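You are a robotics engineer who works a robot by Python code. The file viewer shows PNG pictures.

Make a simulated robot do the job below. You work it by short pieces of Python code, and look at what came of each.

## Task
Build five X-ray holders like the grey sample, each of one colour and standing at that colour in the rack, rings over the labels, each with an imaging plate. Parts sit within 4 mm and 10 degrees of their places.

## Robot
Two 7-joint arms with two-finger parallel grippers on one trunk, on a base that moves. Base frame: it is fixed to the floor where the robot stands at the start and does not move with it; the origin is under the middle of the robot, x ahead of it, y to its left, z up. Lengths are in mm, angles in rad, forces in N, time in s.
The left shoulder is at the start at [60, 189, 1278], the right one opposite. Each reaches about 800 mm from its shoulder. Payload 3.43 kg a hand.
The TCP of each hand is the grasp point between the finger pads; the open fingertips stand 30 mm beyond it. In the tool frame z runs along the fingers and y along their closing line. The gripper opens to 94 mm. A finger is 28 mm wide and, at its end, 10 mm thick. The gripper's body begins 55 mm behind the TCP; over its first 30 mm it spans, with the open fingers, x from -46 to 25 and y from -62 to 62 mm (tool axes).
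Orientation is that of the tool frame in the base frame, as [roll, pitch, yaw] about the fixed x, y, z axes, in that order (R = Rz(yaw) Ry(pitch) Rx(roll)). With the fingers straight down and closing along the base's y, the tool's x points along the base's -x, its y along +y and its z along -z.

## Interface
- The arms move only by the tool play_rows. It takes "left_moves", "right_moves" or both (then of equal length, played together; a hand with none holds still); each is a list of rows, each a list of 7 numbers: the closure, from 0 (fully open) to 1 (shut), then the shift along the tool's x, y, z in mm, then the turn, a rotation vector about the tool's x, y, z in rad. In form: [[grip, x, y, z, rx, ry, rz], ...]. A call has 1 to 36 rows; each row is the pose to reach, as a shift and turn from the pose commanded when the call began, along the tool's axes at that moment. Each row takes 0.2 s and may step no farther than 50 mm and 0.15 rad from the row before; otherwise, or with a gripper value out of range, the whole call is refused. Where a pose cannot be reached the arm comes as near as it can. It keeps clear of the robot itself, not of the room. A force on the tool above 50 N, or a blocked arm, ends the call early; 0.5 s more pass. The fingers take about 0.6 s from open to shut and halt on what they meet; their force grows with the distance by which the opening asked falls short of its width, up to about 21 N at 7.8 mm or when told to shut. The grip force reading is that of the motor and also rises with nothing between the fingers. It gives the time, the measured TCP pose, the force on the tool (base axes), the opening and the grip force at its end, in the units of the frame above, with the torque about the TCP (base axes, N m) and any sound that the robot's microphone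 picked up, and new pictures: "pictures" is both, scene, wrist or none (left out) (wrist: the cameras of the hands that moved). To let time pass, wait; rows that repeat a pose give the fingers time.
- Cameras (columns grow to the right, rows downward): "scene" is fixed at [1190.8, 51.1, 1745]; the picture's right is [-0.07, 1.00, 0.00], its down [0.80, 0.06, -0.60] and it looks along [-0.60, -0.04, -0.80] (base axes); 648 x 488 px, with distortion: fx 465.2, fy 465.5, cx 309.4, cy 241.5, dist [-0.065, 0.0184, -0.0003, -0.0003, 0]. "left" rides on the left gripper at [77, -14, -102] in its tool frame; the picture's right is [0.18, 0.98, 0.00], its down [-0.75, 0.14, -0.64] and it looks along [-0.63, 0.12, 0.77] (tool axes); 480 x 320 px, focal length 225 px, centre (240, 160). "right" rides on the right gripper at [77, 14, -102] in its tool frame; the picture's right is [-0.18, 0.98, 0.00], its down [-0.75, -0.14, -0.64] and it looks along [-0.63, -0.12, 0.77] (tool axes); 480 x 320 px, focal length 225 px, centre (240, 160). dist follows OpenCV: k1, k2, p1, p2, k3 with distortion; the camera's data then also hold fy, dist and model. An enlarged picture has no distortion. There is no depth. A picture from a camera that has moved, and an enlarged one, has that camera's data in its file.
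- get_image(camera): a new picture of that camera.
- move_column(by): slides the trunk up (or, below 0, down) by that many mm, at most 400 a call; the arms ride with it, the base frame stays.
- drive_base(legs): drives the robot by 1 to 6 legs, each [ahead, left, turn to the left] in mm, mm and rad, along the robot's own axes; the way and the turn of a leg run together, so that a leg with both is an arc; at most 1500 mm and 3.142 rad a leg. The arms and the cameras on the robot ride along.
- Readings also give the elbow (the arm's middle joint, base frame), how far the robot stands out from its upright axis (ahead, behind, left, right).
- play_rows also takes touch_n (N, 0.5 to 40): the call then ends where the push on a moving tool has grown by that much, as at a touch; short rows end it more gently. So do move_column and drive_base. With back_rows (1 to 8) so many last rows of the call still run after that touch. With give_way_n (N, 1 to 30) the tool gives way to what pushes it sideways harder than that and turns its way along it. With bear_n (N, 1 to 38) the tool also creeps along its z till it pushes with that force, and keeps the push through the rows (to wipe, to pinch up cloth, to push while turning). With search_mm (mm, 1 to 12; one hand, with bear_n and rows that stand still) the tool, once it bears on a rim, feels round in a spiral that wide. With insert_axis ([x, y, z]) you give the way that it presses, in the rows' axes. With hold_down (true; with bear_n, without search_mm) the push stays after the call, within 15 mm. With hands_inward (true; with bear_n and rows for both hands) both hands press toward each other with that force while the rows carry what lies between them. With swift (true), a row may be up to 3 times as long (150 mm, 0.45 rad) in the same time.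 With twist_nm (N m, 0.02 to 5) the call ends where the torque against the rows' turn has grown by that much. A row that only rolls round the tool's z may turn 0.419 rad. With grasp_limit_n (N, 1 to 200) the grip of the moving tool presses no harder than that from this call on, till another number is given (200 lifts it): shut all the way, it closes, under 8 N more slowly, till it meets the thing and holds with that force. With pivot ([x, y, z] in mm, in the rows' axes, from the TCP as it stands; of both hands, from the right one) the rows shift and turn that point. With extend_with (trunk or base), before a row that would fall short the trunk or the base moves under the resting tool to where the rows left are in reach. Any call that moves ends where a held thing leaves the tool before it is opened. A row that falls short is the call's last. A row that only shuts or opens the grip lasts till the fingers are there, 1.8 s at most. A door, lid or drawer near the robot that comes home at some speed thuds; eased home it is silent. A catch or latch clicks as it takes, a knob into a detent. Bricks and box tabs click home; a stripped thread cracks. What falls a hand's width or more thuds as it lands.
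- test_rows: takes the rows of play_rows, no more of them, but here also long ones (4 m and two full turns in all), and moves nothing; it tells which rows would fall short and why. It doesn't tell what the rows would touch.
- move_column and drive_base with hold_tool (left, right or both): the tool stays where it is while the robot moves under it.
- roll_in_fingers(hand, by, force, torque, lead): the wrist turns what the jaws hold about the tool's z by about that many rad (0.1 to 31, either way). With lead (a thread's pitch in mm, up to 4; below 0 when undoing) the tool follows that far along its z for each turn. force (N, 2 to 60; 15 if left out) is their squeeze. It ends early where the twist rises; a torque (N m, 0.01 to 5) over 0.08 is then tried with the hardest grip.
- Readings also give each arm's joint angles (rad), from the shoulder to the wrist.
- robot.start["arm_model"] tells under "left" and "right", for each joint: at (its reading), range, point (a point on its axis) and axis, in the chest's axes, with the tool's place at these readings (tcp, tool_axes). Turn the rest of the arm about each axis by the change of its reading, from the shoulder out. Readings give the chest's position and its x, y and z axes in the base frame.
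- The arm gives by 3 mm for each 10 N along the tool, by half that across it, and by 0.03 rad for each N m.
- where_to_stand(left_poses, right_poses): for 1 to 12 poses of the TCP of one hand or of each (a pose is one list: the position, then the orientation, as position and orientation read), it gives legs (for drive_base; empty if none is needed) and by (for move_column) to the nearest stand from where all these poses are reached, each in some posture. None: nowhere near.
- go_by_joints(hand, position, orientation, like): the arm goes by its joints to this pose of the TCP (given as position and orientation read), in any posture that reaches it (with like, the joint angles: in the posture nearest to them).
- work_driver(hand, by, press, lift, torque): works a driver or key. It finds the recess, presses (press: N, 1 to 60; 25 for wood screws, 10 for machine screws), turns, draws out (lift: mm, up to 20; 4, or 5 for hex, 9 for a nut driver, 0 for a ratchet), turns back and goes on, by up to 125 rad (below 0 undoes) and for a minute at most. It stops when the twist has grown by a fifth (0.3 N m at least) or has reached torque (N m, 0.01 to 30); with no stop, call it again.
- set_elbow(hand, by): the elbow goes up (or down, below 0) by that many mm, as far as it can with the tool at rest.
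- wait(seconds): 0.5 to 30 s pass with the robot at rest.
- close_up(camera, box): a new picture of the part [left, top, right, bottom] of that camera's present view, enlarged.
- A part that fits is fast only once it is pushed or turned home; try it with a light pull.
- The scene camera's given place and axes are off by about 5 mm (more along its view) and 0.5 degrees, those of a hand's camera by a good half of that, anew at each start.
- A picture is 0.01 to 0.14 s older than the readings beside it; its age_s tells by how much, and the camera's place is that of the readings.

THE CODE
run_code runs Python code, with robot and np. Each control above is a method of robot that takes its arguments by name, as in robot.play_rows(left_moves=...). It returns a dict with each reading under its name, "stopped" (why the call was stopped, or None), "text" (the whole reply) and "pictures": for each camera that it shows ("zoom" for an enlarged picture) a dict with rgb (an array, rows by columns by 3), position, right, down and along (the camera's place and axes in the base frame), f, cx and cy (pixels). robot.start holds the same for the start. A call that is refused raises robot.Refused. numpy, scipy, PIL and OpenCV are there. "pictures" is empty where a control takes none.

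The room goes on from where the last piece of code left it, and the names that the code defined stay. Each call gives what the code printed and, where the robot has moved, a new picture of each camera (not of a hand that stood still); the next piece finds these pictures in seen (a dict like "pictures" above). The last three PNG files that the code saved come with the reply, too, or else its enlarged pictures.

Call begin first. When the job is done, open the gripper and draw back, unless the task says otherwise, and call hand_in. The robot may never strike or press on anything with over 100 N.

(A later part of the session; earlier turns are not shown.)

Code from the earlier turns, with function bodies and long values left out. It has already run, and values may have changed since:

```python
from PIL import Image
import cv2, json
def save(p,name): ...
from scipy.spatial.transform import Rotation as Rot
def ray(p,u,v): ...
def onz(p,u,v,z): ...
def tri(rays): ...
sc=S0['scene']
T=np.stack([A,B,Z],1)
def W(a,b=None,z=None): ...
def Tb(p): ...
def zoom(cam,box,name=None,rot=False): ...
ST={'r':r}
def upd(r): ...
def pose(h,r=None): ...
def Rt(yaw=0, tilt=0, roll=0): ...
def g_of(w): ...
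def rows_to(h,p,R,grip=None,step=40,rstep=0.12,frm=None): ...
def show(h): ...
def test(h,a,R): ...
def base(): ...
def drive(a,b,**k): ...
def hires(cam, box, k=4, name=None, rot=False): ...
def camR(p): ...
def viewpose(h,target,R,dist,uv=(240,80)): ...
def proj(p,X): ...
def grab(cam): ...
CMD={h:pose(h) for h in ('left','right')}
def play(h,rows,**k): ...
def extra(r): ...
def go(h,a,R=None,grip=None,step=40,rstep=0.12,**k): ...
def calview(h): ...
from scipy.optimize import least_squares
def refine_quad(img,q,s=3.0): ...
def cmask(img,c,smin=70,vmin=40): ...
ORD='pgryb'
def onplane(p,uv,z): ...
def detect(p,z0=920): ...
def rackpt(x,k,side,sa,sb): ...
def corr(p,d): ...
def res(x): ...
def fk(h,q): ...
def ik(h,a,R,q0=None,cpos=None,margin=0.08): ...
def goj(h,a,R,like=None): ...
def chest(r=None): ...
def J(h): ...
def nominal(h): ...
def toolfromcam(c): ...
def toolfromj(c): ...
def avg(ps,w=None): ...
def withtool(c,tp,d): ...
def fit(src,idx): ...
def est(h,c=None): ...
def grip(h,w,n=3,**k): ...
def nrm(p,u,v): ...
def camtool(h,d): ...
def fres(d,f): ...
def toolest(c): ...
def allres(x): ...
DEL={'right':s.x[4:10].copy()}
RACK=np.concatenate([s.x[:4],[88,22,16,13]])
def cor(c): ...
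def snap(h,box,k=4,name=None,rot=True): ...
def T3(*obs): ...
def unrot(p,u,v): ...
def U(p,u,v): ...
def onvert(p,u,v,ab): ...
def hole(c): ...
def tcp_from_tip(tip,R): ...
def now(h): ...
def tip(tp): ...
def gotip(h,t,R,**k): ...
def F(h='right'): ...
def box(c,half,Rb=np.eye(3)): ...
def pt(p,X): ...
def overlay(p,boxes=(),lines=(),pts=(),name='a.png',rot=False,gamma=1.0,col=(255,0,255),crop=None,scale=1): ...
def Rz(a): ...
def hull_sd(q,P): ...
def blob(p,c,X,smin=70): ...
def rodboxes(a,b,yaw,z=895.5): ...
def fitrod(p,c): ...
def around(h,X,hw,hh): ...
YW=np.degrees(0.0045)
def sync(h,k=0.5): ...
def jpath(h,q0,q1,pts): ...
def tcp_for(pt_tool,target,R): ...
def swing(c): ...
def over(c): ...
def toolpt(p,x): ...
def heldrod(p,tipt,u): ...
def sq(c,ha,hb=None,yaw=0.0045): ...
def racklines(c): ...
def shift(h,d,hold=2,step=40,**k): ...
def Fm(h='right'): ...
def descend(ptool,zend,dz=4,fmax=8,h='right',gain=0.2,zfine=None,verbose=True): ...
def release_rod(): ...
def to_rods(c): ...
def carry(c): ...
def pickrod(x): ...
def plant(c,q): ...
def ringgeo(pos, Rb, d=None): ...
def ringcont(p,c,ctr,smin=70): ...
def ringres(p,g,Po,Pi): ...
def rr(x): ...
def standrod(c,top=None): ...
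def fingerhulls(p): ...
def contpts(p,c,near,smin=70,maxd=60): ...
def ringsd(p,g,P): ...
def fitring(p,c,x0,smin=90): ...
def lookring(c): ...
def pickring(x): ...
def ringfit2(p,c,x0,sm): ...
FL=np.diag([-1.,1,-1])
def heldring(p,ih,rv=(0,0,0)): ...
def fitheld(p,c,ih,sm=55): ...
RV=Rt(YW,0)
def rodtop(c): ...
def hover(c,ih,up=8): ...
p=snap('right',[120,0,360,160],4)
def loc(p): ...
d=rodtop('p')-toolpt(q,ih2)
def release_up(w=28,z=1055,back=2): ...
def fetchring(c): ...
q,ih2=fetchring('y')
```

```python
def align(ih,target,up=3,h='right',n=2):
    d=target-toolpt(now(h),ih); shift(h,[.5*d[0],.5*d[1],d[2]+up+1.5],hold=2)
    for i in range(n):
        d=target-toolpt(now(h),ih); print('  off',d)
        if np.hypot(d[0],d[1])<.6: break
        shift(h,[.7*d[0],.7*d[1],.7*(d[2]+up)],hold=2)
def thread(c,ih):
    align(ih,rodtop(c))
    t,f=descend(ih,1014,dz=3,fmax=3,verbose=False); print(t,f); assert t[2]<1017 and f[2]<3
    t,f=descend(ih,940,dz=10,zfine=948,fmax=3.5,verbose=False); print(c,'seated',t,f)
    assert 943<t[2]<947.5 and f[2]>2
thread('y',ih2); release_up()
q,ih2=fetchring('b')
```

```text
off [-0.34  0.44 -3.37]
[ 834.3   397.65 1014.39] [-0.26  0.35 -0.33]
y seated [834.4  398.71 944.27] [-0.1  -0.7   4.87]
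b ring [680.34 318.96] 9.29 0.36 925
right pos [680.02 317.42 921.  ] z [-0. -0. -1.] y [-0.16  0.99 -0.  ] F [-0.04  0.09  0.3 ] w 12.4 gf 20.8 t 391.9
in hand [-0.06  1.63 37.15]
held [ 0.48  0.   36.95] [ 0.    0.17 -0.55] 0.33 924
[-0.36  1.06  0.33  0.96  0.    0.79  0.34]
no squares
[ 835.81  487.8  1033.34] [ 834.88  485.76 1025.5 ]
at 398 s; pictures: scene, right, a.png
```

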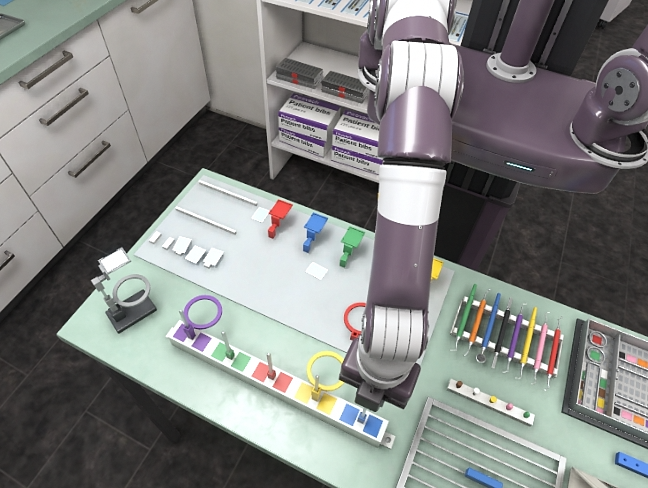

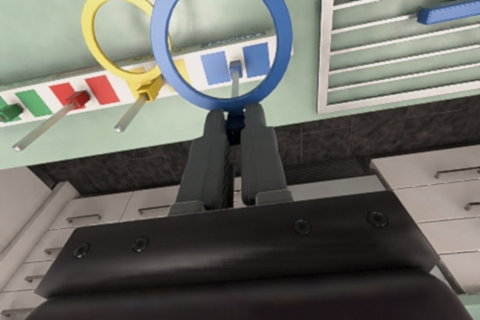

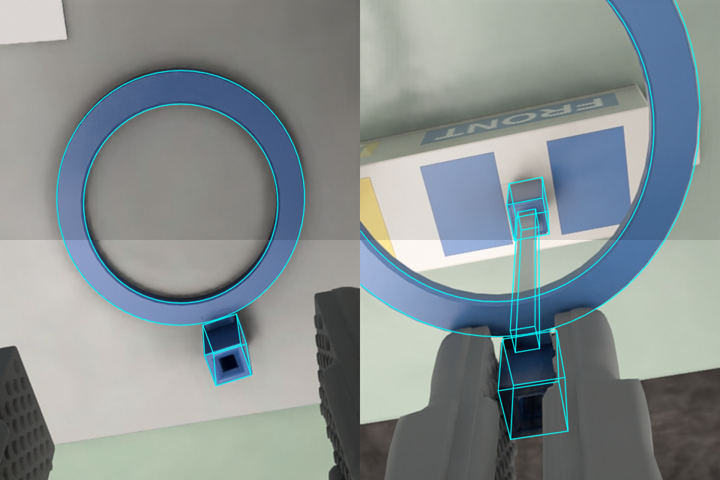

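```python
thread('b',ih2); release_up()
q,ih2=fetchring('r')
```

```text
off [ 0.27 -0.5  -5.63]
[ 834.09  485.04 1013.75] [ 0.08  0.12 -0.24]
b seated [835.09 486.1  945.15] [-0.87 -0.07  4.81]
r ring [679.53 410.28] 3.56 0.85 908
right pos [679.88 410.85 921.6 ] z [-0. -0. -1.] y [-0.06  1.   -0.  ] F [-0.21  0.24 -0.4 ] w 12.2 gf 20.9 t 431.9
in hand [-0.32 -0.13 37.21]
held [ 0.26  0.   37.96] [-0.07  0.9   0.52] 0.79 932
[-0.01  0.93  0.43  1.1   0.    0.69 -0.01]
no squares
[ 836.97  310.71 1033.59] [ 835.67  309.76 1025.5 ]
at 438 s; pictures: scene, right, a.png
```

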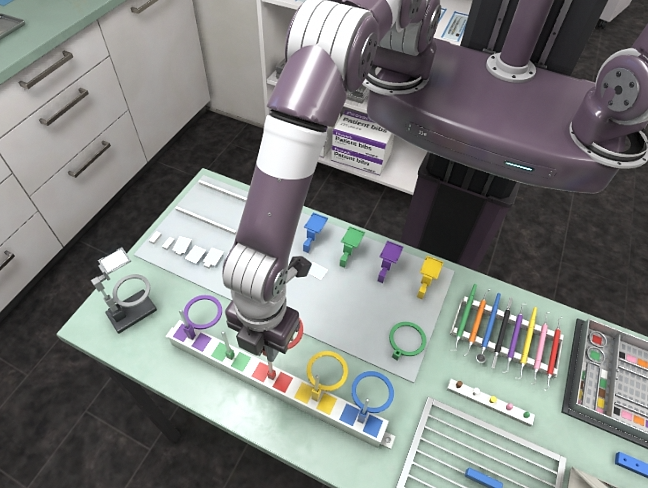

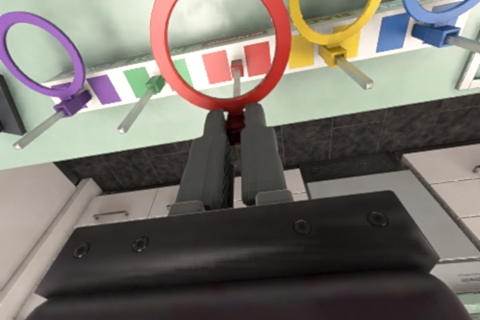

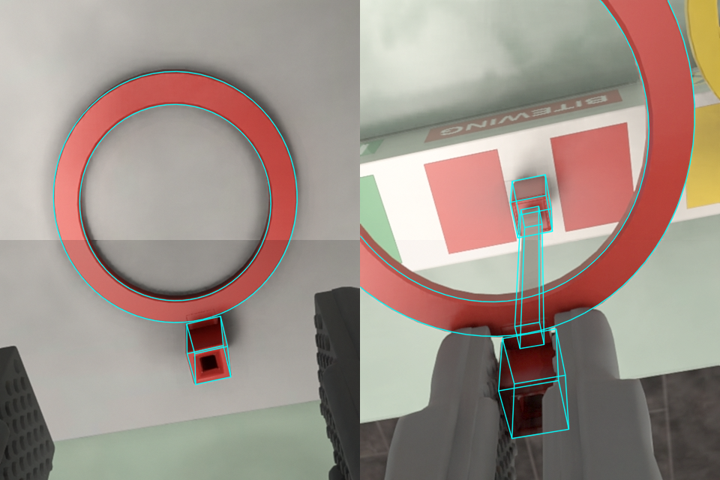

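```python
thread('r',ih2); release_up()
fitring.__defaults__=(85,); fitheld.__defaults__=(85,)
q,ih2=fetchring('g')
```

```text
off [-0.49  0.61 -5.31]
  off [ 1.16 -0.17 -4.21]
[ 835.23  308.55 1015.08] [-0.01  0.32 -0.09]
r seated [836.03 309.91 945.11] [-0.45 -0.19  4.34]
g ring [679.1  499.07] -9.2 1.26 803
right pos [679.93 500.36 921.7 ] z [-0. -0. -1.] y [ 0.16  0.99 -0.  ] F [-0.54 -0.    0.1 ] w 12.3 gf 20.8 t 471.7
in hand [ 0.06 -1.03 38.06]
held [ 0.34  0.   35.52] [ 0.21 -0.35  0.28] 0.92 573
[ 0.17  0.96  0.41  1.05  0.    0.73 -0.18]
no squares
[ 837.83  222.84 1036.9 ] [ 836.06  221.76 1025.5 ]
at 478 s; pictures: scene, right, a.png
```

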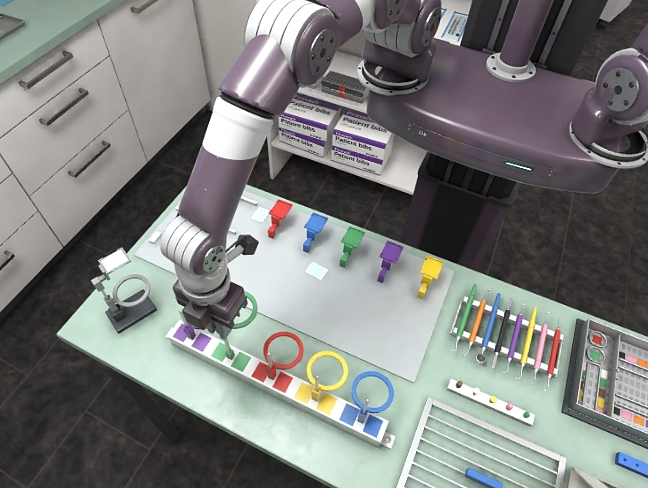

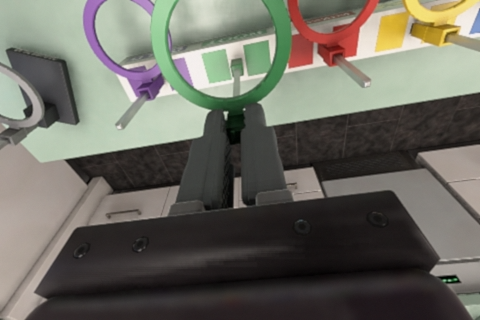

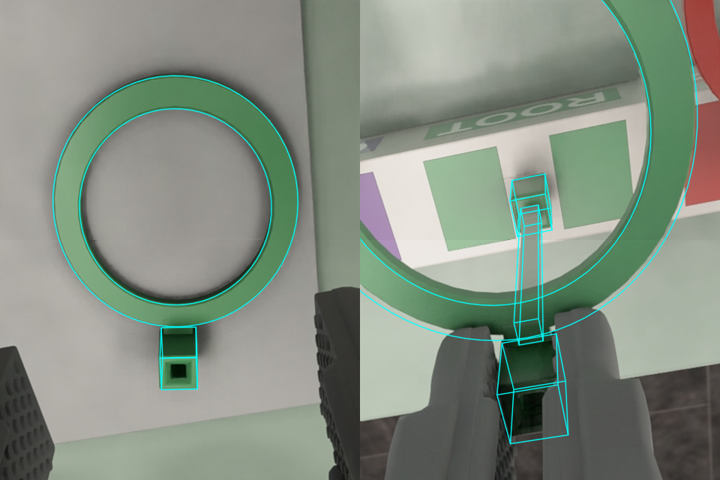

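```python
ih2=np.array([0.3,0,37.5])
thread('g',ih2); release_up()
gotip('right',[720,221,1055],Rt(0,0),grip=0)
BL0={}
for c,uv in dict(r=(280,208),b=(315,221),g=(352,235),p=(391,250),y=(431,265)).items():
    BL0[c]=Tb(onz(sc,*uv,937))+[3,9,0]; print(c,BL0[c])
R=Rt(0,-8); a=viewpose('right',[505,180,925],R,215,(240,80)); print(a); go('right',a,R); sync('right'); print(J('right'))
B1=snap('right',[120,0,360,160],4,'a.png',False)
R=Rt(70,10); a=viewpose('right',[505,150,915],R,230,(240,90)); print(a,ik('right',a,R,J('right')))
```

```text
off [-0.08 -0.54 -2.85]
[ 836.19  222.17 1013.53] [ 0.01  0.62 -0.2 ]
g seated [836.16 222.03 946.  ] [-1.74 -0.53  4.92]
r [484.03 135.87 937.  ]
b [483.25 224.88 937.  ]
g [483.07 315.15 937.  ]
p [483.44 406.42 937.  ]
y [482.81 495.85 937.  ]
[ 521.91  178.96 1024.02]
[ 0.57  0.29  1.19  1.66 -0.56  0.13 -0.02]
[ 493.42  122.6  1022.57] (array([ 1.02,  0.61,  0.76,  1.89, -1.58, -0.14, -0.68]), 0.0016775998538979301)
at 504 s; pictures: scene, right, a.png
```

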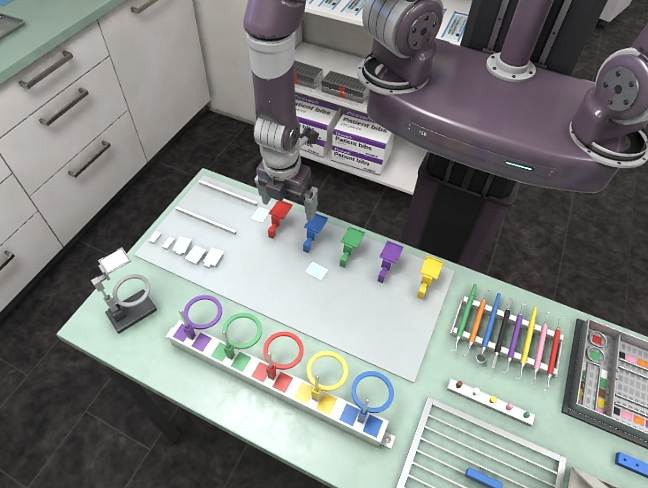

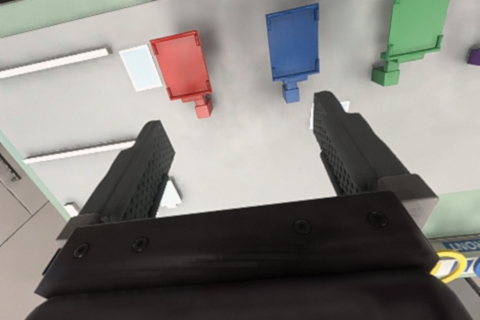

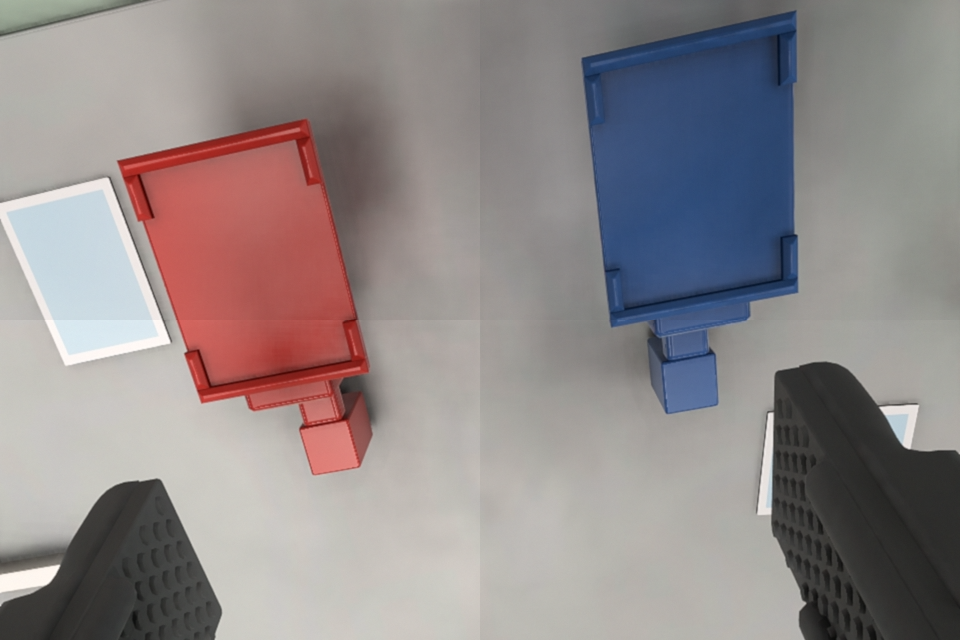

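```python
go('right',[560,260,1040],Rt(-30,0))
R=Rt(-85,12); a=viewpose('right',[505,135,912],R,235,(240,90)); print(a,ik('right',a,R,J('right')))
go('right',a,R); sync('right'); print(J('right'))
B2=snap('right',[160,30,320,136],6,'a.png',True)
```

```text
[ 503.7   171.29 1022.58] (array([ 0.55,  0.26,  1.26,  1.83,  0.47, -0.37,  0.46]), 0.0004953305559059103)
[ 0.56 -0.11  1.67  1.55 -2.06  0.19  2.97]
at 508 s; pictures: scene, right, a.png
```

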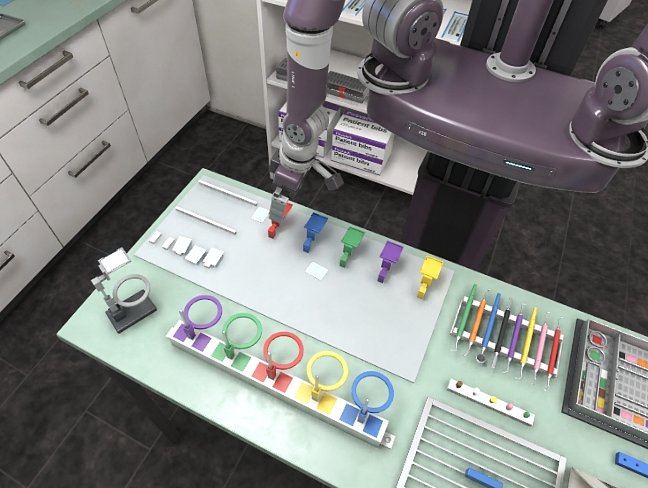

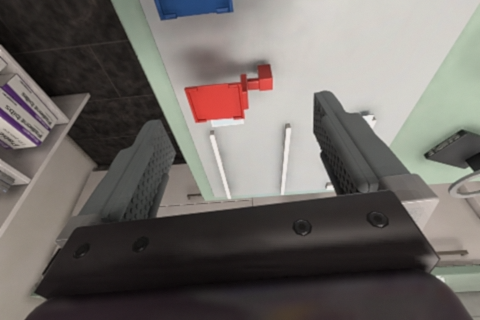

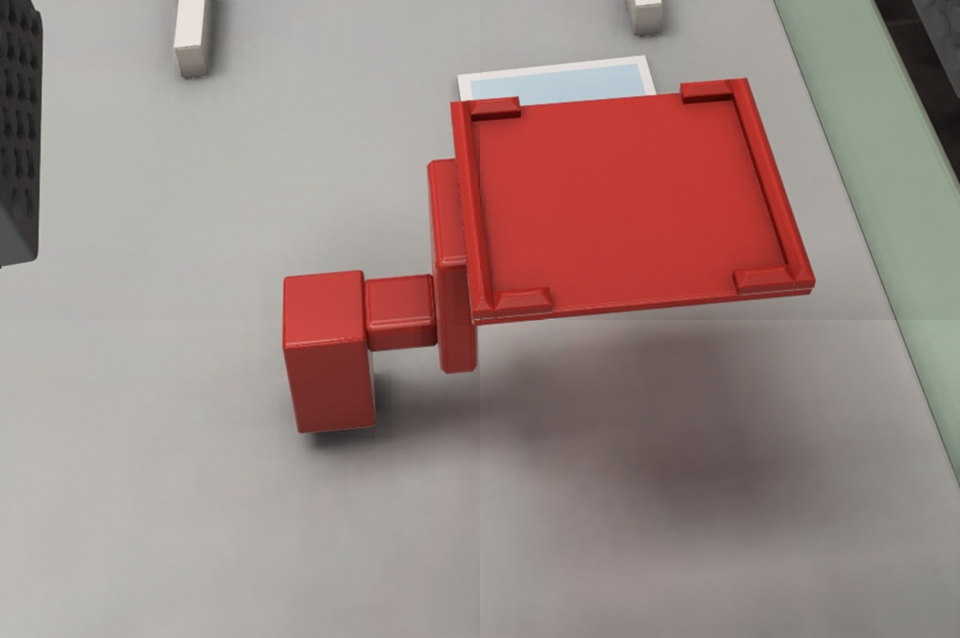

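```python
for n,a_,b_ in [('tray near -B',(118,161),(747,79)),('tray near +B',(308,120),(815,281)),('tray far -B',(201,403),(451,102)),('tray far +B',(368,372),(473,313)),
  ('sock top far -B',(313,474),(284,278)),('sock top far +B',(360,466),(284,346)),('sock top near -B',(300,428),(362,271)),('sock top near +B',(348,419),(367,340)),
  ('sock bot far +B',(372,432),(297,433)),('sock bot near +B',(362,393),(375,426)),
  ('bite top far -B',(251,411),(428,163)),('bite top far +B',(331,394),(436,266)),
  ('gap near -B',(139,221),(680,84)),('gap far -B',(185,353),(519,97)),('gap near +B',(320,182),(739,286)),('gap far +B',(356,319),(550,303)),
  ('plate near -B',(0,204),(645,56))]:
    print(n,T3((B1,*a_),U(B2,*b_)))
```

```text
tray near -B (array([461.11, 120.19, 937.89]), [0.18, 0.18])
tray near +B (array([461.13, 158.13, 938.44]), [0.14, 0.14])
tray far -B (array([508.58, 120.13, 938.75]), [0.16, 0.16])
tray far +B (array([508.49, 157.71, 938.35]), [0.19, 0.19])
sock top far -B (array([537.31, 132.81, 914.78]), [0.01, 0.01])
sock top far +B (array([536.99, 145.42, 915.52]), [0.03, 0.03])
sock top near -B (array([524.86, 133.14, 915.16]), [0.08, 0.08])
sock top near +B (array([524.5 , 145.63, 915.45]), [0.22, 0.22])
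sock bot far +B (array([537.73, 144.89, 888.73]), [0.36, 0.36])
sock bot near +B (array([525.36, 145.68, 890.71]), [0.41, 0.41])
bite top far -B (array([512.97, 129.42, 935.87]), [0.16, 0.16])
bite top far +B (array([512.78, 147.73, 935.26]), [0.1, 0.1])
gap near -B (array([471.88, 120.18, 938.05]), [0.07, 0.07])
gap far -B (array([497.78, 120.44, 938.77]), [0.11, 0.11])
gap near +B (array([471.55, 157.42, 937.97]), [0.14, 0.14])
gap far +B (array([497.64, 157.83, 938.73]), [0.15, 0.15])
plate near -B (array([465.23,  68.7 , 889.12]), [0.17, 0.17])
at 508 s; pictures: none, as the robot has not moved
```

```python
print('plate far -B',T3((B1,67,365),U(B2,458,75)))
print(onplane(B1,[(108,178),(170,343),(67,365)],885.5))
BZ=889.8
def blockgeo(pos,Rb):
    pos=np.array(pos,float); b=lambda c,h:box(pos+Rb@np.array(c,float),h,Rb)
    return [b([0,0,12.75],[6.25,6.25,12.75]),b([-46.2,0,46.9],[23.7,18.95,1.8]),b([-20.5,0,30],[2.6,10.5,15.5]),b([-12,0,21],[6,4.5,4])]
def blocksd(p,g,P): return np.min([hull_sd(pt(p,b),P) for b in g],0)+.5
SM=dict(r=70,b=70,g=70,p=55,y=70)
def fitblock(p,c,x0):
    x=np.array(x0,float)
    for md in (45,12,5):
        f=lambda x,P:blocksd(p,blockgeo([x[0],x[1],BZ],Rz(x[2])),P)
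        P=contpts(p,c,lambda P:f(x,P),SM[c],md)
        s=least_squares(lambda x:f(x,P),x,loss='soft_l1',x_scale=[1,1,.02]); x=s.x
    print(c,'block',x[:2],round(np.degrees(x[2]),2),np.median(abs(s.fun)).round(2),len(P)); return x
xr=fitblock(B1,'r',[531,139,0]); xb=fitblock(B1,'b',[530,228,0])
overlay(B2,blockgeo([xr[0],xr[1],BZ],Rz(xr[2])),col=(0,255,255),rot=True,crop=(120,170,720,600),name='b.png')
goj('right',[540,200,1070],Rt(0,0),[0.5,0.3,1.0,1.9,0,-0.1,-0.5])
def lookblock(c):
    b0=BL0[c]+[0,2,0]; go('right',[530,b0[1],1060],Rt(0,0),grip=g_of(60))
    go('right',[505,b0[1],1025],Rt(0,-3)); sync('right'); print(J('right'))
    p=snap('right',[180,0,300,160],4); x=fitblock(p,c,[530.5,b0[1],0])
    return x,overlay(p,blockgeo([x[0],x[1],BZ],Rz(x[2])),col=(0,255,255),name=None)
x,im=lookblock('r'); Image.fromarray(im).save('a.png')
```

```text
plate far -B (array([505.19,  67.87, 887.69]), [0.0, 0.0])
[[464.52  95.99 885.5 ]
 [504.96  96.75 885.5 ]
 [505.59  66.73 885.5 ]]
r block [531.05 139.05] 0.1 0.89 519
b block [530.66 228.74] 0.41 1.08 538
None [] [0.508, 0.209, 1.0, 1.96, 0.005, -0.033, -0.524]
[ 0.79  0.62  0.71  1.99  0.23 -0.15 -1.03]
r block [529.79 138.96] 0.14 0.81 493
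at 514 s; pictures: scene, right, b.png, a.png
```

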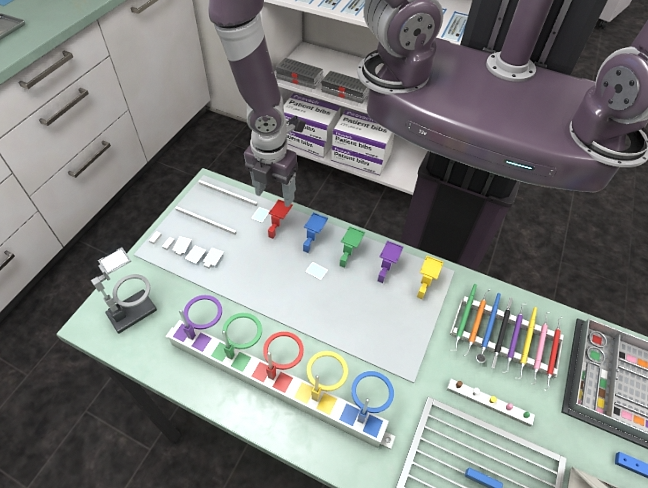

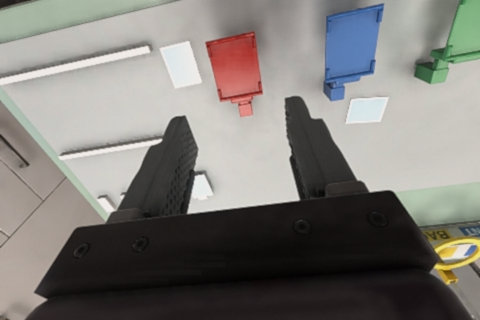

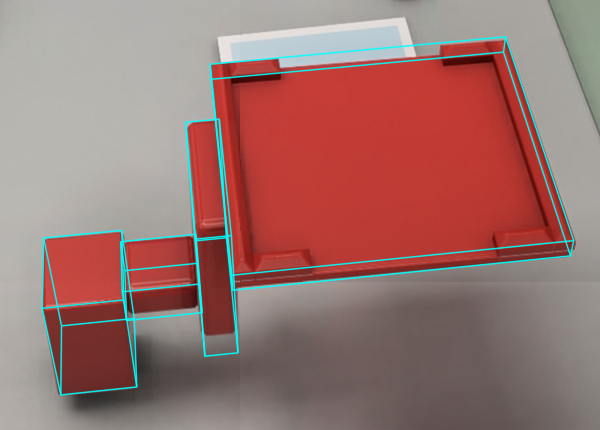

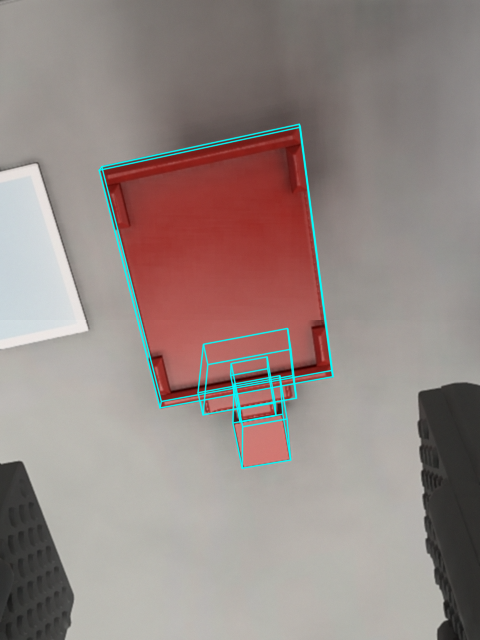

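```python
def relax(h='right',n=3,th=0.7):
    for i in range(n):
        f=Fm(h)
        if np.hypot(f[0],f[1])<th: break
        shift(h,[np.clip(.17*f[0],-1,1),np.clip(.17*f[1],-1,1),0],hold=3)
def pickblock(x):
    R=Rt(YW,0); t=np.array([x[0]+3.5,x[1],BZ+8])
    gotip('right',[t[0]+10,t[1],975],R,grip=g_of(28)); gotip('right',t+[0,0,26],R); sync('right',.4)
    align(np.array([0,0,30.]),t,up=21,n=1)
    d=t-tip(CMD['right']); r=shift('right',[0,0,d[2]],touch_n=6,hold=1); assert not r['stopped']
    play('right',[[g_of(17),0,0,0,0,0,0]]*2); grip('right',0,5); print('grip',ST['r']['right_gripper_width'],Fm()); relax()
    tp=avg([now('right')['tp']]); ih=tp[1].T@(W(x[0],x[1],BZ)-tp[0]); print('in hand',ih,Fm()); ih[1]=0
    for i in range(5):
        r=shift('right',[0,0,6],hold=3,touch_n=12); print('  lift',Fm()); assert not r['stopped']; relax(n=1,th=1)
    shift('right',[0,0,30],hold=1); return ih
def heldblock(p,ih,rv=(0,0,0)): return blockgeo(toolpt(p,ih),T.T@p['tp'][1]@FL@Rot.from_rotvec(rv).as_matrix())
def fitheldblock(p,c,ih):
    x=np.zeros(5); pr=np.array([4,.5,.005,.005,.02])
    f0=lambda x,P:blocksd(p,heldblock(p,ih+[x[0],0,x[1]],x[2:]),P)
    for md in (30,12,6):
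        P=contpts(p,c,lambda P:f0(x,P),SM[c],md)
        s=least_squares(lambda x:np.concatenate([np.arcsinh(f0(x,P)/2),3*x/pr]),x,x_scale=[1,1,.02,.02,.02]); x=s.x
    print('held',ih+[x[0],0,x[1]],np.degrees(x[2:]),np.median(abs(s.fun)).round(2),len(P)); return ih+[x[0],0,x[1]],x[2:]
ih=pickblock([530.4,139.0])
p=snap('right',[120,0,360,160],4); ih2,rv=fitheldblock(p,'r',ih)
overlay(p,heldblock(p,ih2,rv),col=(0,255,255),gamma=.7,crop=(120,0,720,640));
```

```text
off [  0.09   0.06 -22.91]
grip 12.6 [-0.23  0.27 -0.03]
in hand [ 4.3   0.6  36.57] [-0.23  0.27 -0.03]
  lift [-1.57  0.38 -0.22]
  lift [-1.41 -1.51 -0.61]
  lift [ 1.1  -0.01 -0.02]
  lift [0.26 0.16 0.22]
  lift [-0.43 -0.48  0.11]
held [ 3.79  0.   37.04] [ 0.4  -0.19  0.33] 0.3 394
at 530 s; pictures: scene, right, a.png
```

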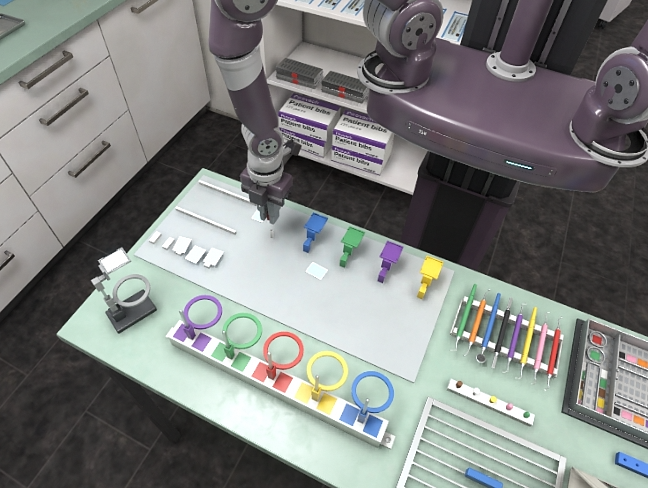

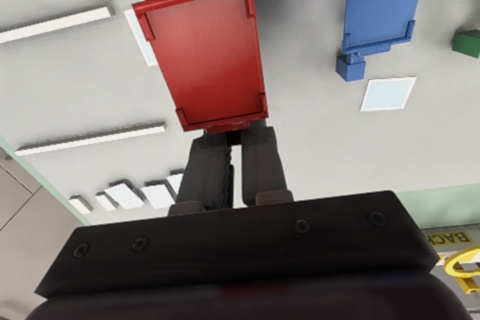

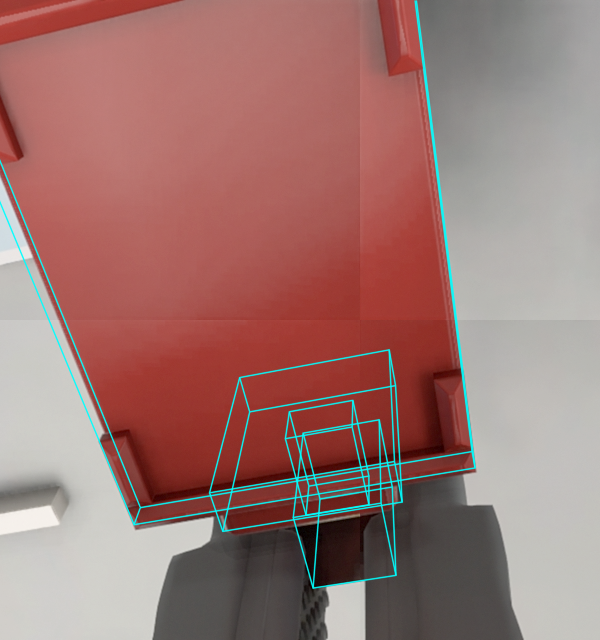

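```python
def hoverblock(c,ih):
    t=tip(CMD['right']); gotip('right',[t[0]+15,t[1],1010],RV); rt=rodtop(c)
    go('right',tcp_for(ih,[700,rt[1],1050],RV),RV)
    go('right',tcp_for(ih,rt+[-25,0,18],RV),RV); sync('right')
    r=go('right',tcp_for(ih,rt+[0,0,10],RV),RV); sync('right'); print(J('right')); assert not extra(r)
ihb=np.array([3.8,0,37.])
hoverblock('r',ihb); align(ihb,rodtop('r'))
t,f=descend(ihb,1014,dz=3,fmax=3)
if t[2]<1017 and f[2]<3: t,f=descend(ihb,998,dz=4,zfine=1006,fmax=7)
```

```text
[-0.01  1.02  0.23  1.23 -0.    0.67 -0.  ]
  off [-0.23  0.6  -3.89]
  off [ 0.37  0.94 -3.12]
1026.1 [ 835.05  310.6  1026.08] [-0.07  0.33  0.  ] [0.01 0.01 0.  ] []
1023.1 [ 835.5   311.12 1023.61] [-0.12 -0.04  0.22] [0.01 0.04 0.01] []
1020.1 [ 834.79  310.55 1020.23] [ 0.1  -0.13 -0.19] [-0.06 -0.03  0.01] []
1017.1 [ 835.19  310.44 1017.06] [-0.11  0.08 -0.37] [ 0.04 -0.01 -0.01] []
1014.1 [ 835.4   310.68 1013.71] [-0.45  0.07 -0.42] [-0.04 -0.01  0.04] []
1014.0 [ 835.47  310.65 1013.49] [ 0.18 -0.06 -0.11] [-0.   -0.04  0.  ] []
1010.0 [ 834.57  310.44 1009.14] [ 0.23 -0.17 -0.08] [-0.04 -0.02 -0.02] []
1006.0 [ 835.46  310.24 1004.69] [-0.08 -0.05 -0.2 ] [-0.01 -0.    0.  ] []
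1005.0 [ 835.64  310.33 1004.5 ] [-0.17 -0.25  1.15] [0.01 0.02 0.01] []
1004.0 [ 834.98  309.79 1004.27] [-0.08  0.33 -0.18] [ 0.    0.   -0.02] []
1003.0 [ 835.14  309.91 1004.02] [-0.01 -0.01  1.8 ] [-0.02  0.02  0.  ] []
1002.0 [ 835.64  310.27 1003.87] [-0.42 -0.01  4.13] [-0.01  0.06 -0.06] []
1001.0 [ 835.78  310.27 1003.84] [-0.23  0.12  4.41] [-0.01  0.04  0.  ] []
1000.0 [ 835.4   310.64 1003.41] [ 0.09 -0.58  6.93] [-0.02  0.02  0.01] []
999.0 [ 835.79  310.77 1003.61] [-0.15  0.12  8.51] [-0.    0.06  0.01] []
at 553 s; pictures: scene, right
```

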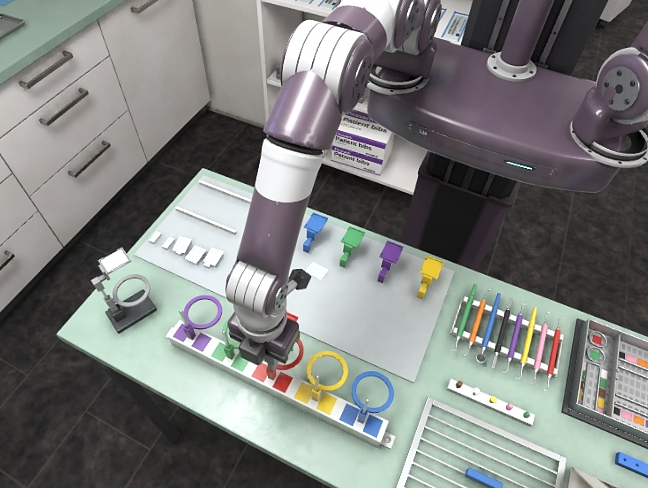

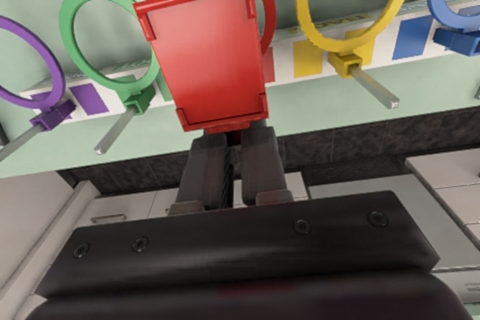

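```python
def release_block():
    shift('right',[0,0,min(4,max(1,Fm()[2]*0.45))],hold=1); grip('right',28,4)
    t=tip(CMD['right']); r=gotip('right',[t[0],t[1],1072],CMD['right'][1],step=25); assert not extra(r)
    gotip('right',[730,t[1],1080],Rt(0,0))
def fetchblock(c):
    x,im=lookblock(c); assert abs(x[0]-530.5)<3 and abs(np.degrees(x[2]))<2.5
    ih=pickblock(x); assert 11.5<ST['r']['right_gripper_width']<13.6
    p=snap('right',[120,0,360,160],4); ih2,rv=fitheldblock(p,c,ih)
    im2=overlay(p,heldblock(p,ih2,rv),col=(0,255,255),gamma=.7,crop=(120,0,720,640),name=None)
    Image.fromarray(np.hstack([im,im2])).resize((810,480)).save('a.png')
    assert abs(ih2-ih).max()<2.5 and abs(np.degrees(rv)).max()<2
    return (ih+ih2)/2
release_block()
ihb=fetchblock('b')
```

```text
[ 0.46  0.34  1.11  1.92  0.12 -0.18 -0.59]
b block [529.98 229.2 ] 0.31 0.91 523
  off [ -0.42   0.24 -23.03]
grip 12.5 [ 0.27 -0.19 -0.04]
in hand [ 2.45  0.81 38.42] [ 0.27 -0.19 -0.04]
  lift [ 0.49 -1.66  0.37]
  lift [-1.81 -0.91  0.04]
  lift [-0.28  0.66  0.34]
  lift [-0.27  0.06 -0.09]
  lift [0.   0.3  0.12]
held [ 2.41  0.   39.62] [ 0.44 -0.41 -0.3 ] 0.34 396
at 574 s; pictures: scene, right, a.png
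```

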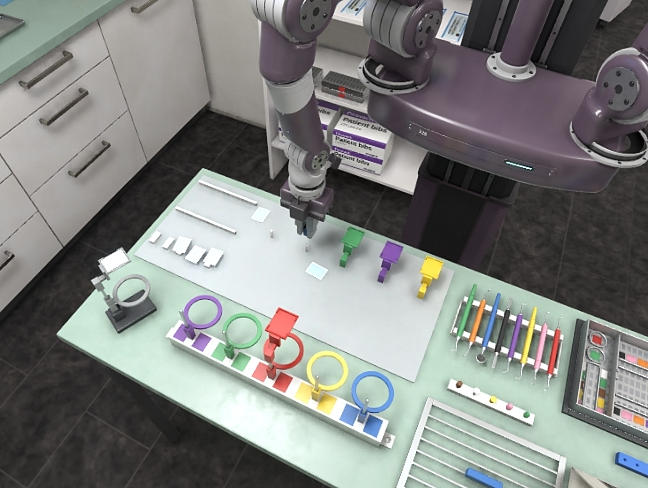

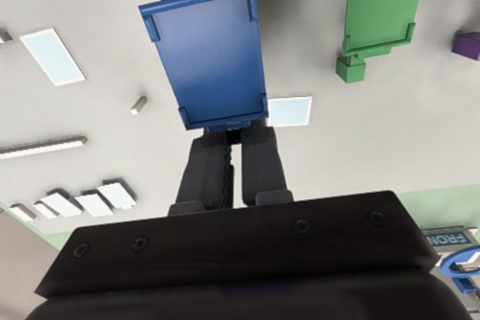

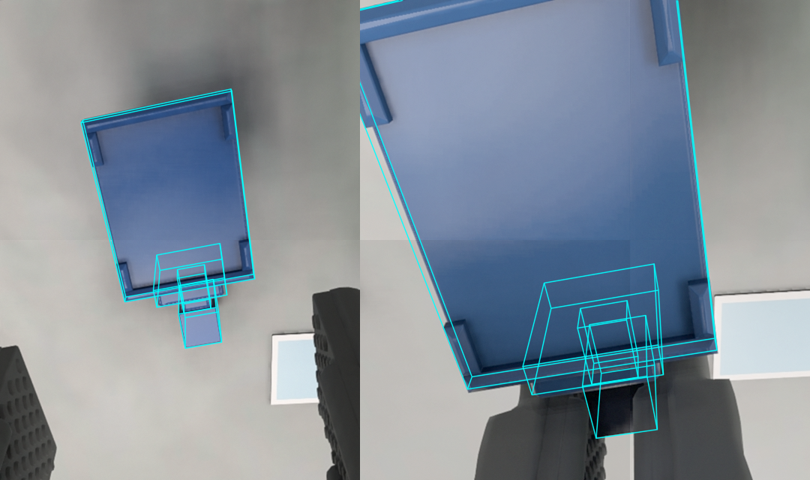

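```python
def seatblock(c,ih):
    hoverblock(c,ih); align(ih,rodtop(c))
    t,f=descend(ih,1014,dz=3,fmax=3,verbose=False); print(t,f); assert t[2]<1017 and f[2]<3
    t,f=descend(ih,996,dz=4,zfine=1005,fmax=6,verbose=False); print(c,'seated',t,f)
    assert 1001<t[2]<1006 and f[2]>3
    release_block()
seatblock('b',ihb)
ihb=fetchblock('g')
```

```text
[-0.35  1.06  0.32  0.95  0.    0.8   0.34]
  off [ 0.02 -0.44 -5.27]
[ 835.62  485.32 1014.84] [-0.17  0.21 -0.21]
b seated [ 834.5   484.95 1004.43] [-0.19 -0.08  6.67]
OFF TARGET 24.8 0.007 ["right hand out of reach, approached as far as the arm can: row 7 (row 7: the arm would meet the robot's body; short by 25.0 mm and 0.0 rad)"]
OFF TARGET 24.6 0.009 []
[-0.12  0.4   1.02  1.97 -0.02 -0.2   0.14]
g block [530.06 318.9 ] 0.34 0.61 404
OFF TARGET 11.8 0.01 []
OFF TARGET 12.9 0.01 []
  off [ -3.9   -2.97 -23.8 ]
grip 12.6 [ 0.2  -4.97  0.25]
in hand [ 5.1   0.04 40.89] [-2.3  -1.84  0.36]
  lift [-1.75 -1.71 -0.97]
  lift [-0.23  0.29  0.01]
  lift [-0.    0.82  0.14]
  lift [-0.04 -0.04  0.22]
  lift [-0.29 -0.05 -0.12]
held [ 2.38  0.   43.3 ] [ 0.15 -0.75 -0.06] 0.49 510
Traceback (most recent call last):
  File "code63", line 9, in <module>
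    ihb=fetchblock('g')
  File "code62", line 12, in fetchblock
    assert abs(ih2-ih).max()<2.5 and abs(np.degrees(rv)).max()<2
           ^^^^^^^^^^^^^^^^^^^^^^^^^^^^^^^^^^^^^^^^^^^^^^^^^^^^^
AssertionError
at 619 s; pictures: scene, right, a.png
```

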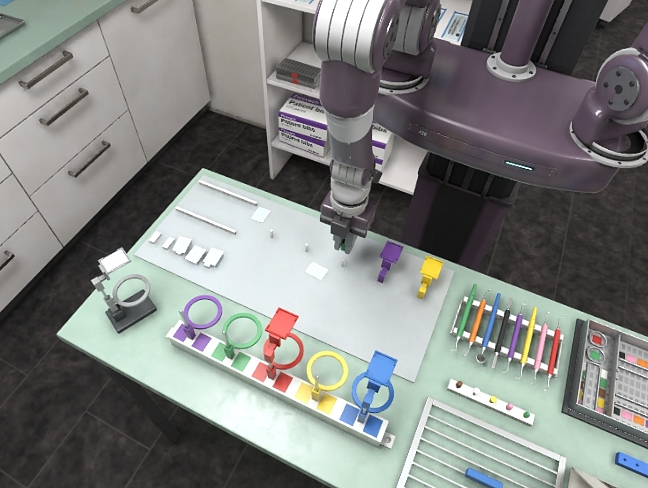

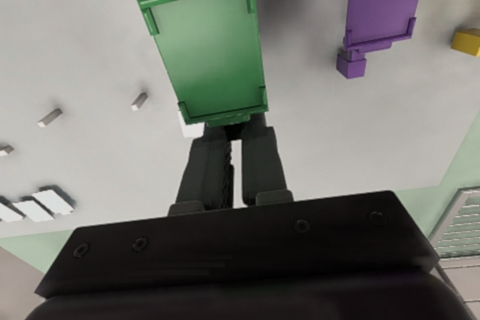

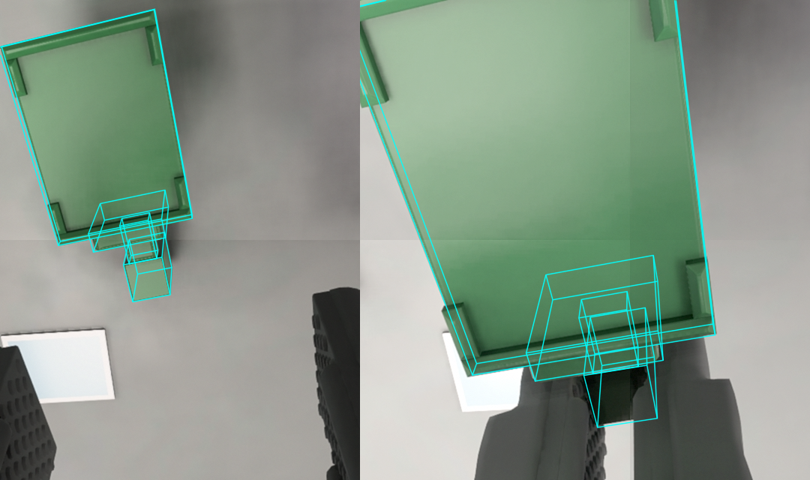

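```python
_go=go
def go(h,a,R=None,**k):
    r=_go(h,a,R,**k)
    if any('out of reach' in e for e in extra(r)):
        CMD[h]=now(h)['tp']; raise RuntimeError('fell short')
    return r
print(sync('right',1.0))
p=snap('right',[130,0,290,159],6,'a.png',False)
for pr in ([5.1,0,40.9],[3,0,42],[4,0,41]): fitheldblock(p,'g',np.array(pr,float))
```

```text
(array([5.63, 3.07, 2.23]), array([-2.1 ,  5.13, -3.39]))
held [ 2.45  0.   43.41] [-0.05 -0.74  0.16] 0.38 666
held [ 2.6   0.   43.62] [-0.05 -0.54  0.17] 0.36 671
held [ 2.46  0.   43.43] [-0.05 -0.72  0.16] 0.38 666
at 619 s; pictures: a.png
```

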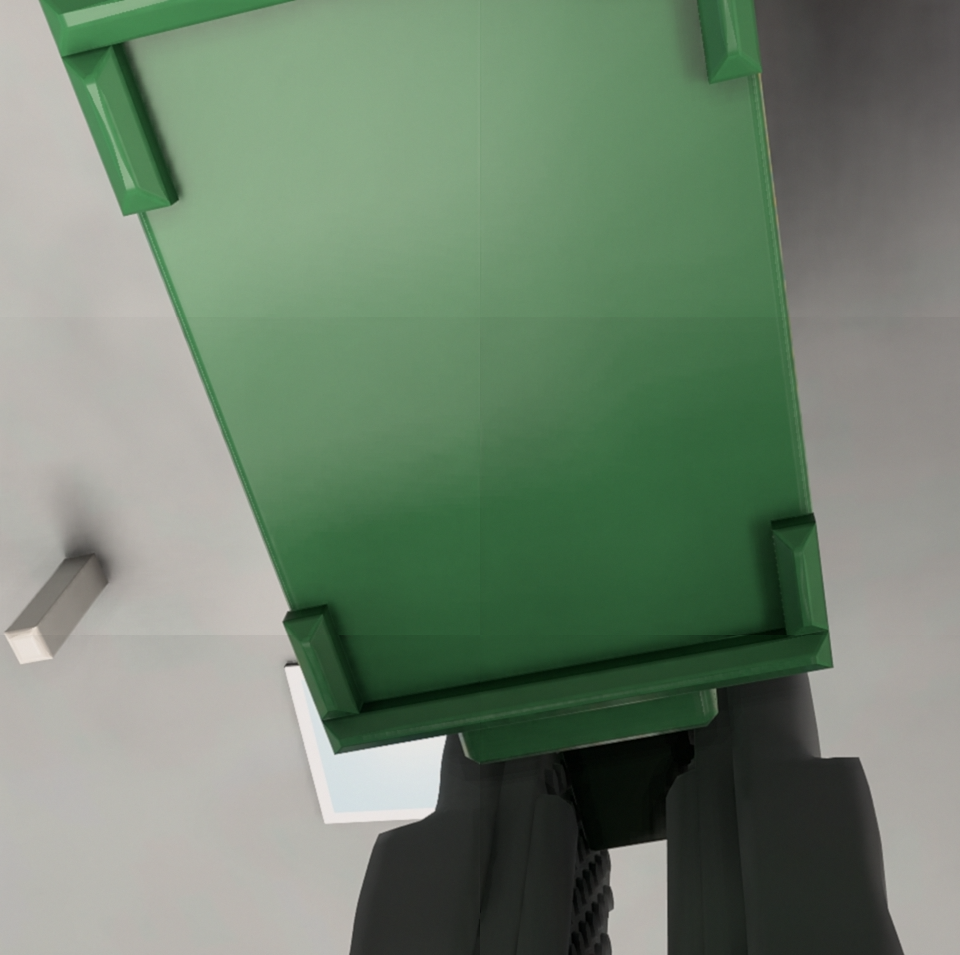

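```python
Xm=np.array([[-22.5,-18.9,48.6],[-22.5,18.9,48.6],[-33.3,-18.9,48.6],[-33.3,18.9,48.6],[-59.3,-18.9,48.6],[-59.3,18.9,48.6]])
Uv=np.array([[335,753],[833,666],[284,621],[815,521],[124,214],[760,72.]])
def f(x):
    Rb=T.T@p['tp'][1]@FL@Rot.from_rotvec(x[3:]).as_matrix(); X=toolpt(p,x[:3])+Xm@Rb.T
    return np.concatenate([(pt(p,X)-Uv).ravel()/2,[x[1]/.3],x[3:]/.01])
s=least_squares(f,[3,0,42,0,0,0],x_scale=[1,1,1,.02,.02,.02]); print(s.x[:3],np.degrees(s.x[3:]),s.fun)
```

```text
[ 4.12  0.01 40.75] [-0.15 -0.56  0.2 ] [-0.06 -0.83 -0.12 -0.31 -0.33 -0.14  0.21  0.53 -0.28  0.77  0.48 -0.2   0.03 -0.27 -0.97  0.36]
at 619 s; pictures: none, as the robot has not moved
```

```python
seatblock('g',np.array([4.3,0,40.8]))
go('right',[620,408,1050],Rt(0,0),grip=g_of(60))
print(test('right',[560,408,1005],Rt(0,0))); print(test('right',[520,408,1000],Rt(0,-3))); print(test('right',[520,498,1000],Rt(0,-3))); print(test('right',[545,498,1040],Rt(0,0)))
```

```text
[ 0.17  0.98  0.34  1.1   0.    0.71 -0.18]
  off [-0.71 -0.08 -5.09]
  off [ 0.87 -0.87 -3.87]
[ 835.51  223.94 1016.59] [-0.23 -0.31  0.32]
g seated [ 836.09  223.22 1003.66] [-0.37 -0.18  6.94]
every row is in reach
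every row is in reach
every row is in reach
every row is in reach
at 646 s; pictures: scene, right
```

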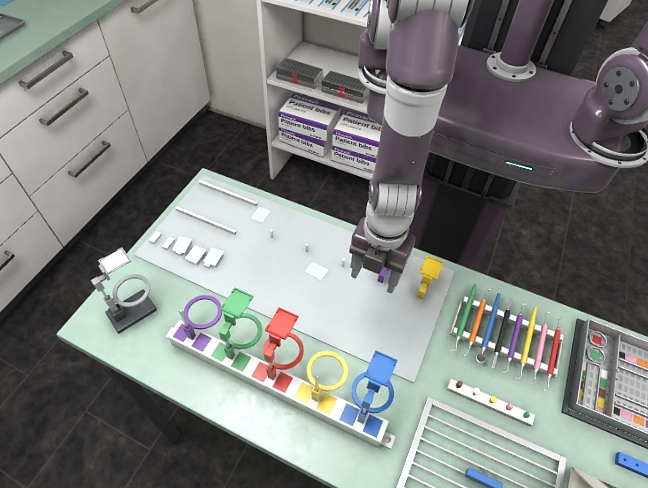

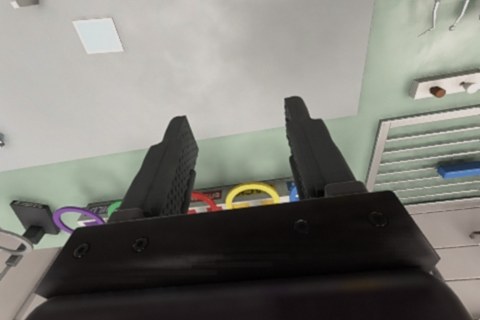

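```python
def lookblock(c):
    b0=BL0[c]+[0,3,0]; go('right',[620,b0[1],1050],Rt(0,0),grip=g_of(60)); go('right',[560,b0[1],1010],Rt(0,0))
    go('right',[520,b0[1],1002],Rt(0,-5)); sync('right'); print(J('right'))
    p=snap('right',[180,0,300,160],4); x=fitblock(p,c,[530.5,b0[1],0])
    return x,overlay(p,blockgeo([x[0],x[1],BZ],Rz(x[2])),col=(0,255,255),name=None)
def hoverblock(c,ih):
    t=tip(CMD['right']); gotip('right',[t[0]+45,t[1],1000],RV); rt=rodtop(c)
    go('right',tcp_for(ih,[700,rt[1],1050],RV),RV)
    go('right',tcp_for(ih,rt+[-25,0,18],RV),RV); sync('right')
    r=go('right',tcp_for(ih,rt+[0,0,10],RV),RV); sync('right'); print(J('right')); assert not extra(r)
ihb=fetchblock('p')
```

```text
[-0.5   0.55  0.97  1.86 -0.22 -0.17  0.71]
p block [529.61 408.75] 0.28 1.01 561
  off [ -0.84  -0.64 -22.04]
grip 12.5 [ 1.03 -3.22  1.21]
in hand [ 3.94 -0.43 38.33] [-0.51  0.58  1.42]
  lift [-1.28  1.45 -0.6 ]
  lift [-0.9  1.6 -0.2]
  lift [ 0.26 -0.14 -0.22]
  lift [-0.31  0.   -0.01]
  lift [-0.24 -0.09  0.24]
held [ 3.25  0.   39.13] [ 0.24 -0.31 -0.25] 0.32 377
at 667 s; pictures: scene, right, a.png
```

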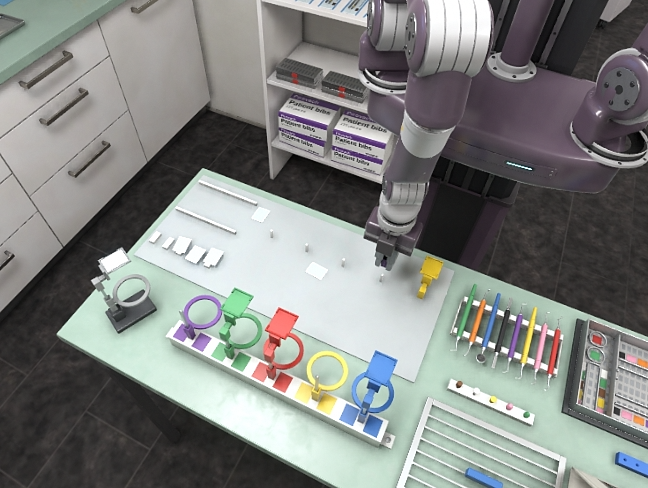

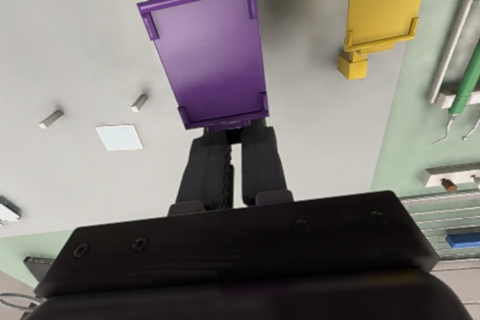

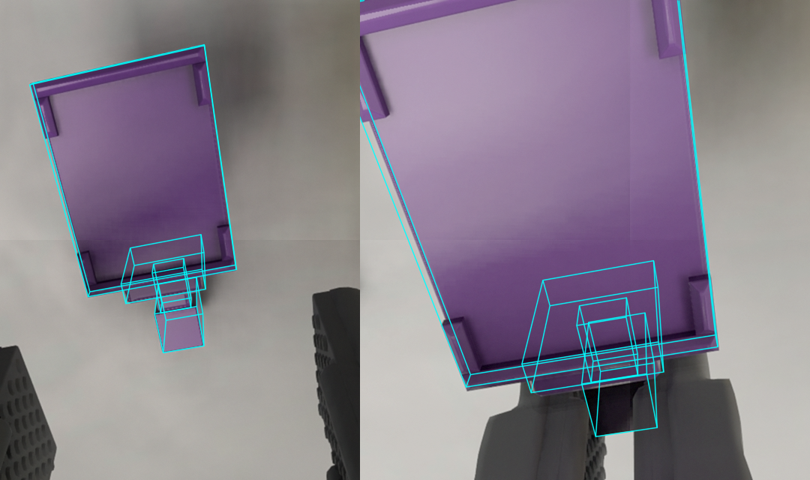

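```python
seatblock('p',ihb)
ihb=fetchblock('y')
```

```text
[ 0.33  1.13  0.17  1.05  0.    0.79 -0.35]
  off [-0.34 -0.6  -3.83]
  off [-0.34  0.41 -4.31]
[ 837.48  132.99 1026.05] [-0.28  0.07  3.86]
Traceback (most recent call last):
  File "code68", line 2, in <module>
    seatblock('p',ihb)
    ~~~~~~~~~^^^^^^^^^
  File "code63", line 4, in seatblock
    t,f=descend(ih,1014,dz=3,fmax=3,verbose=False); print(t,f); assert t[2]<1017 and f[2]<3
                                                                       ^^^^^^^^^^^^^^^^^^^^
AssertionError
at 676 s; pictures: scene, right
```

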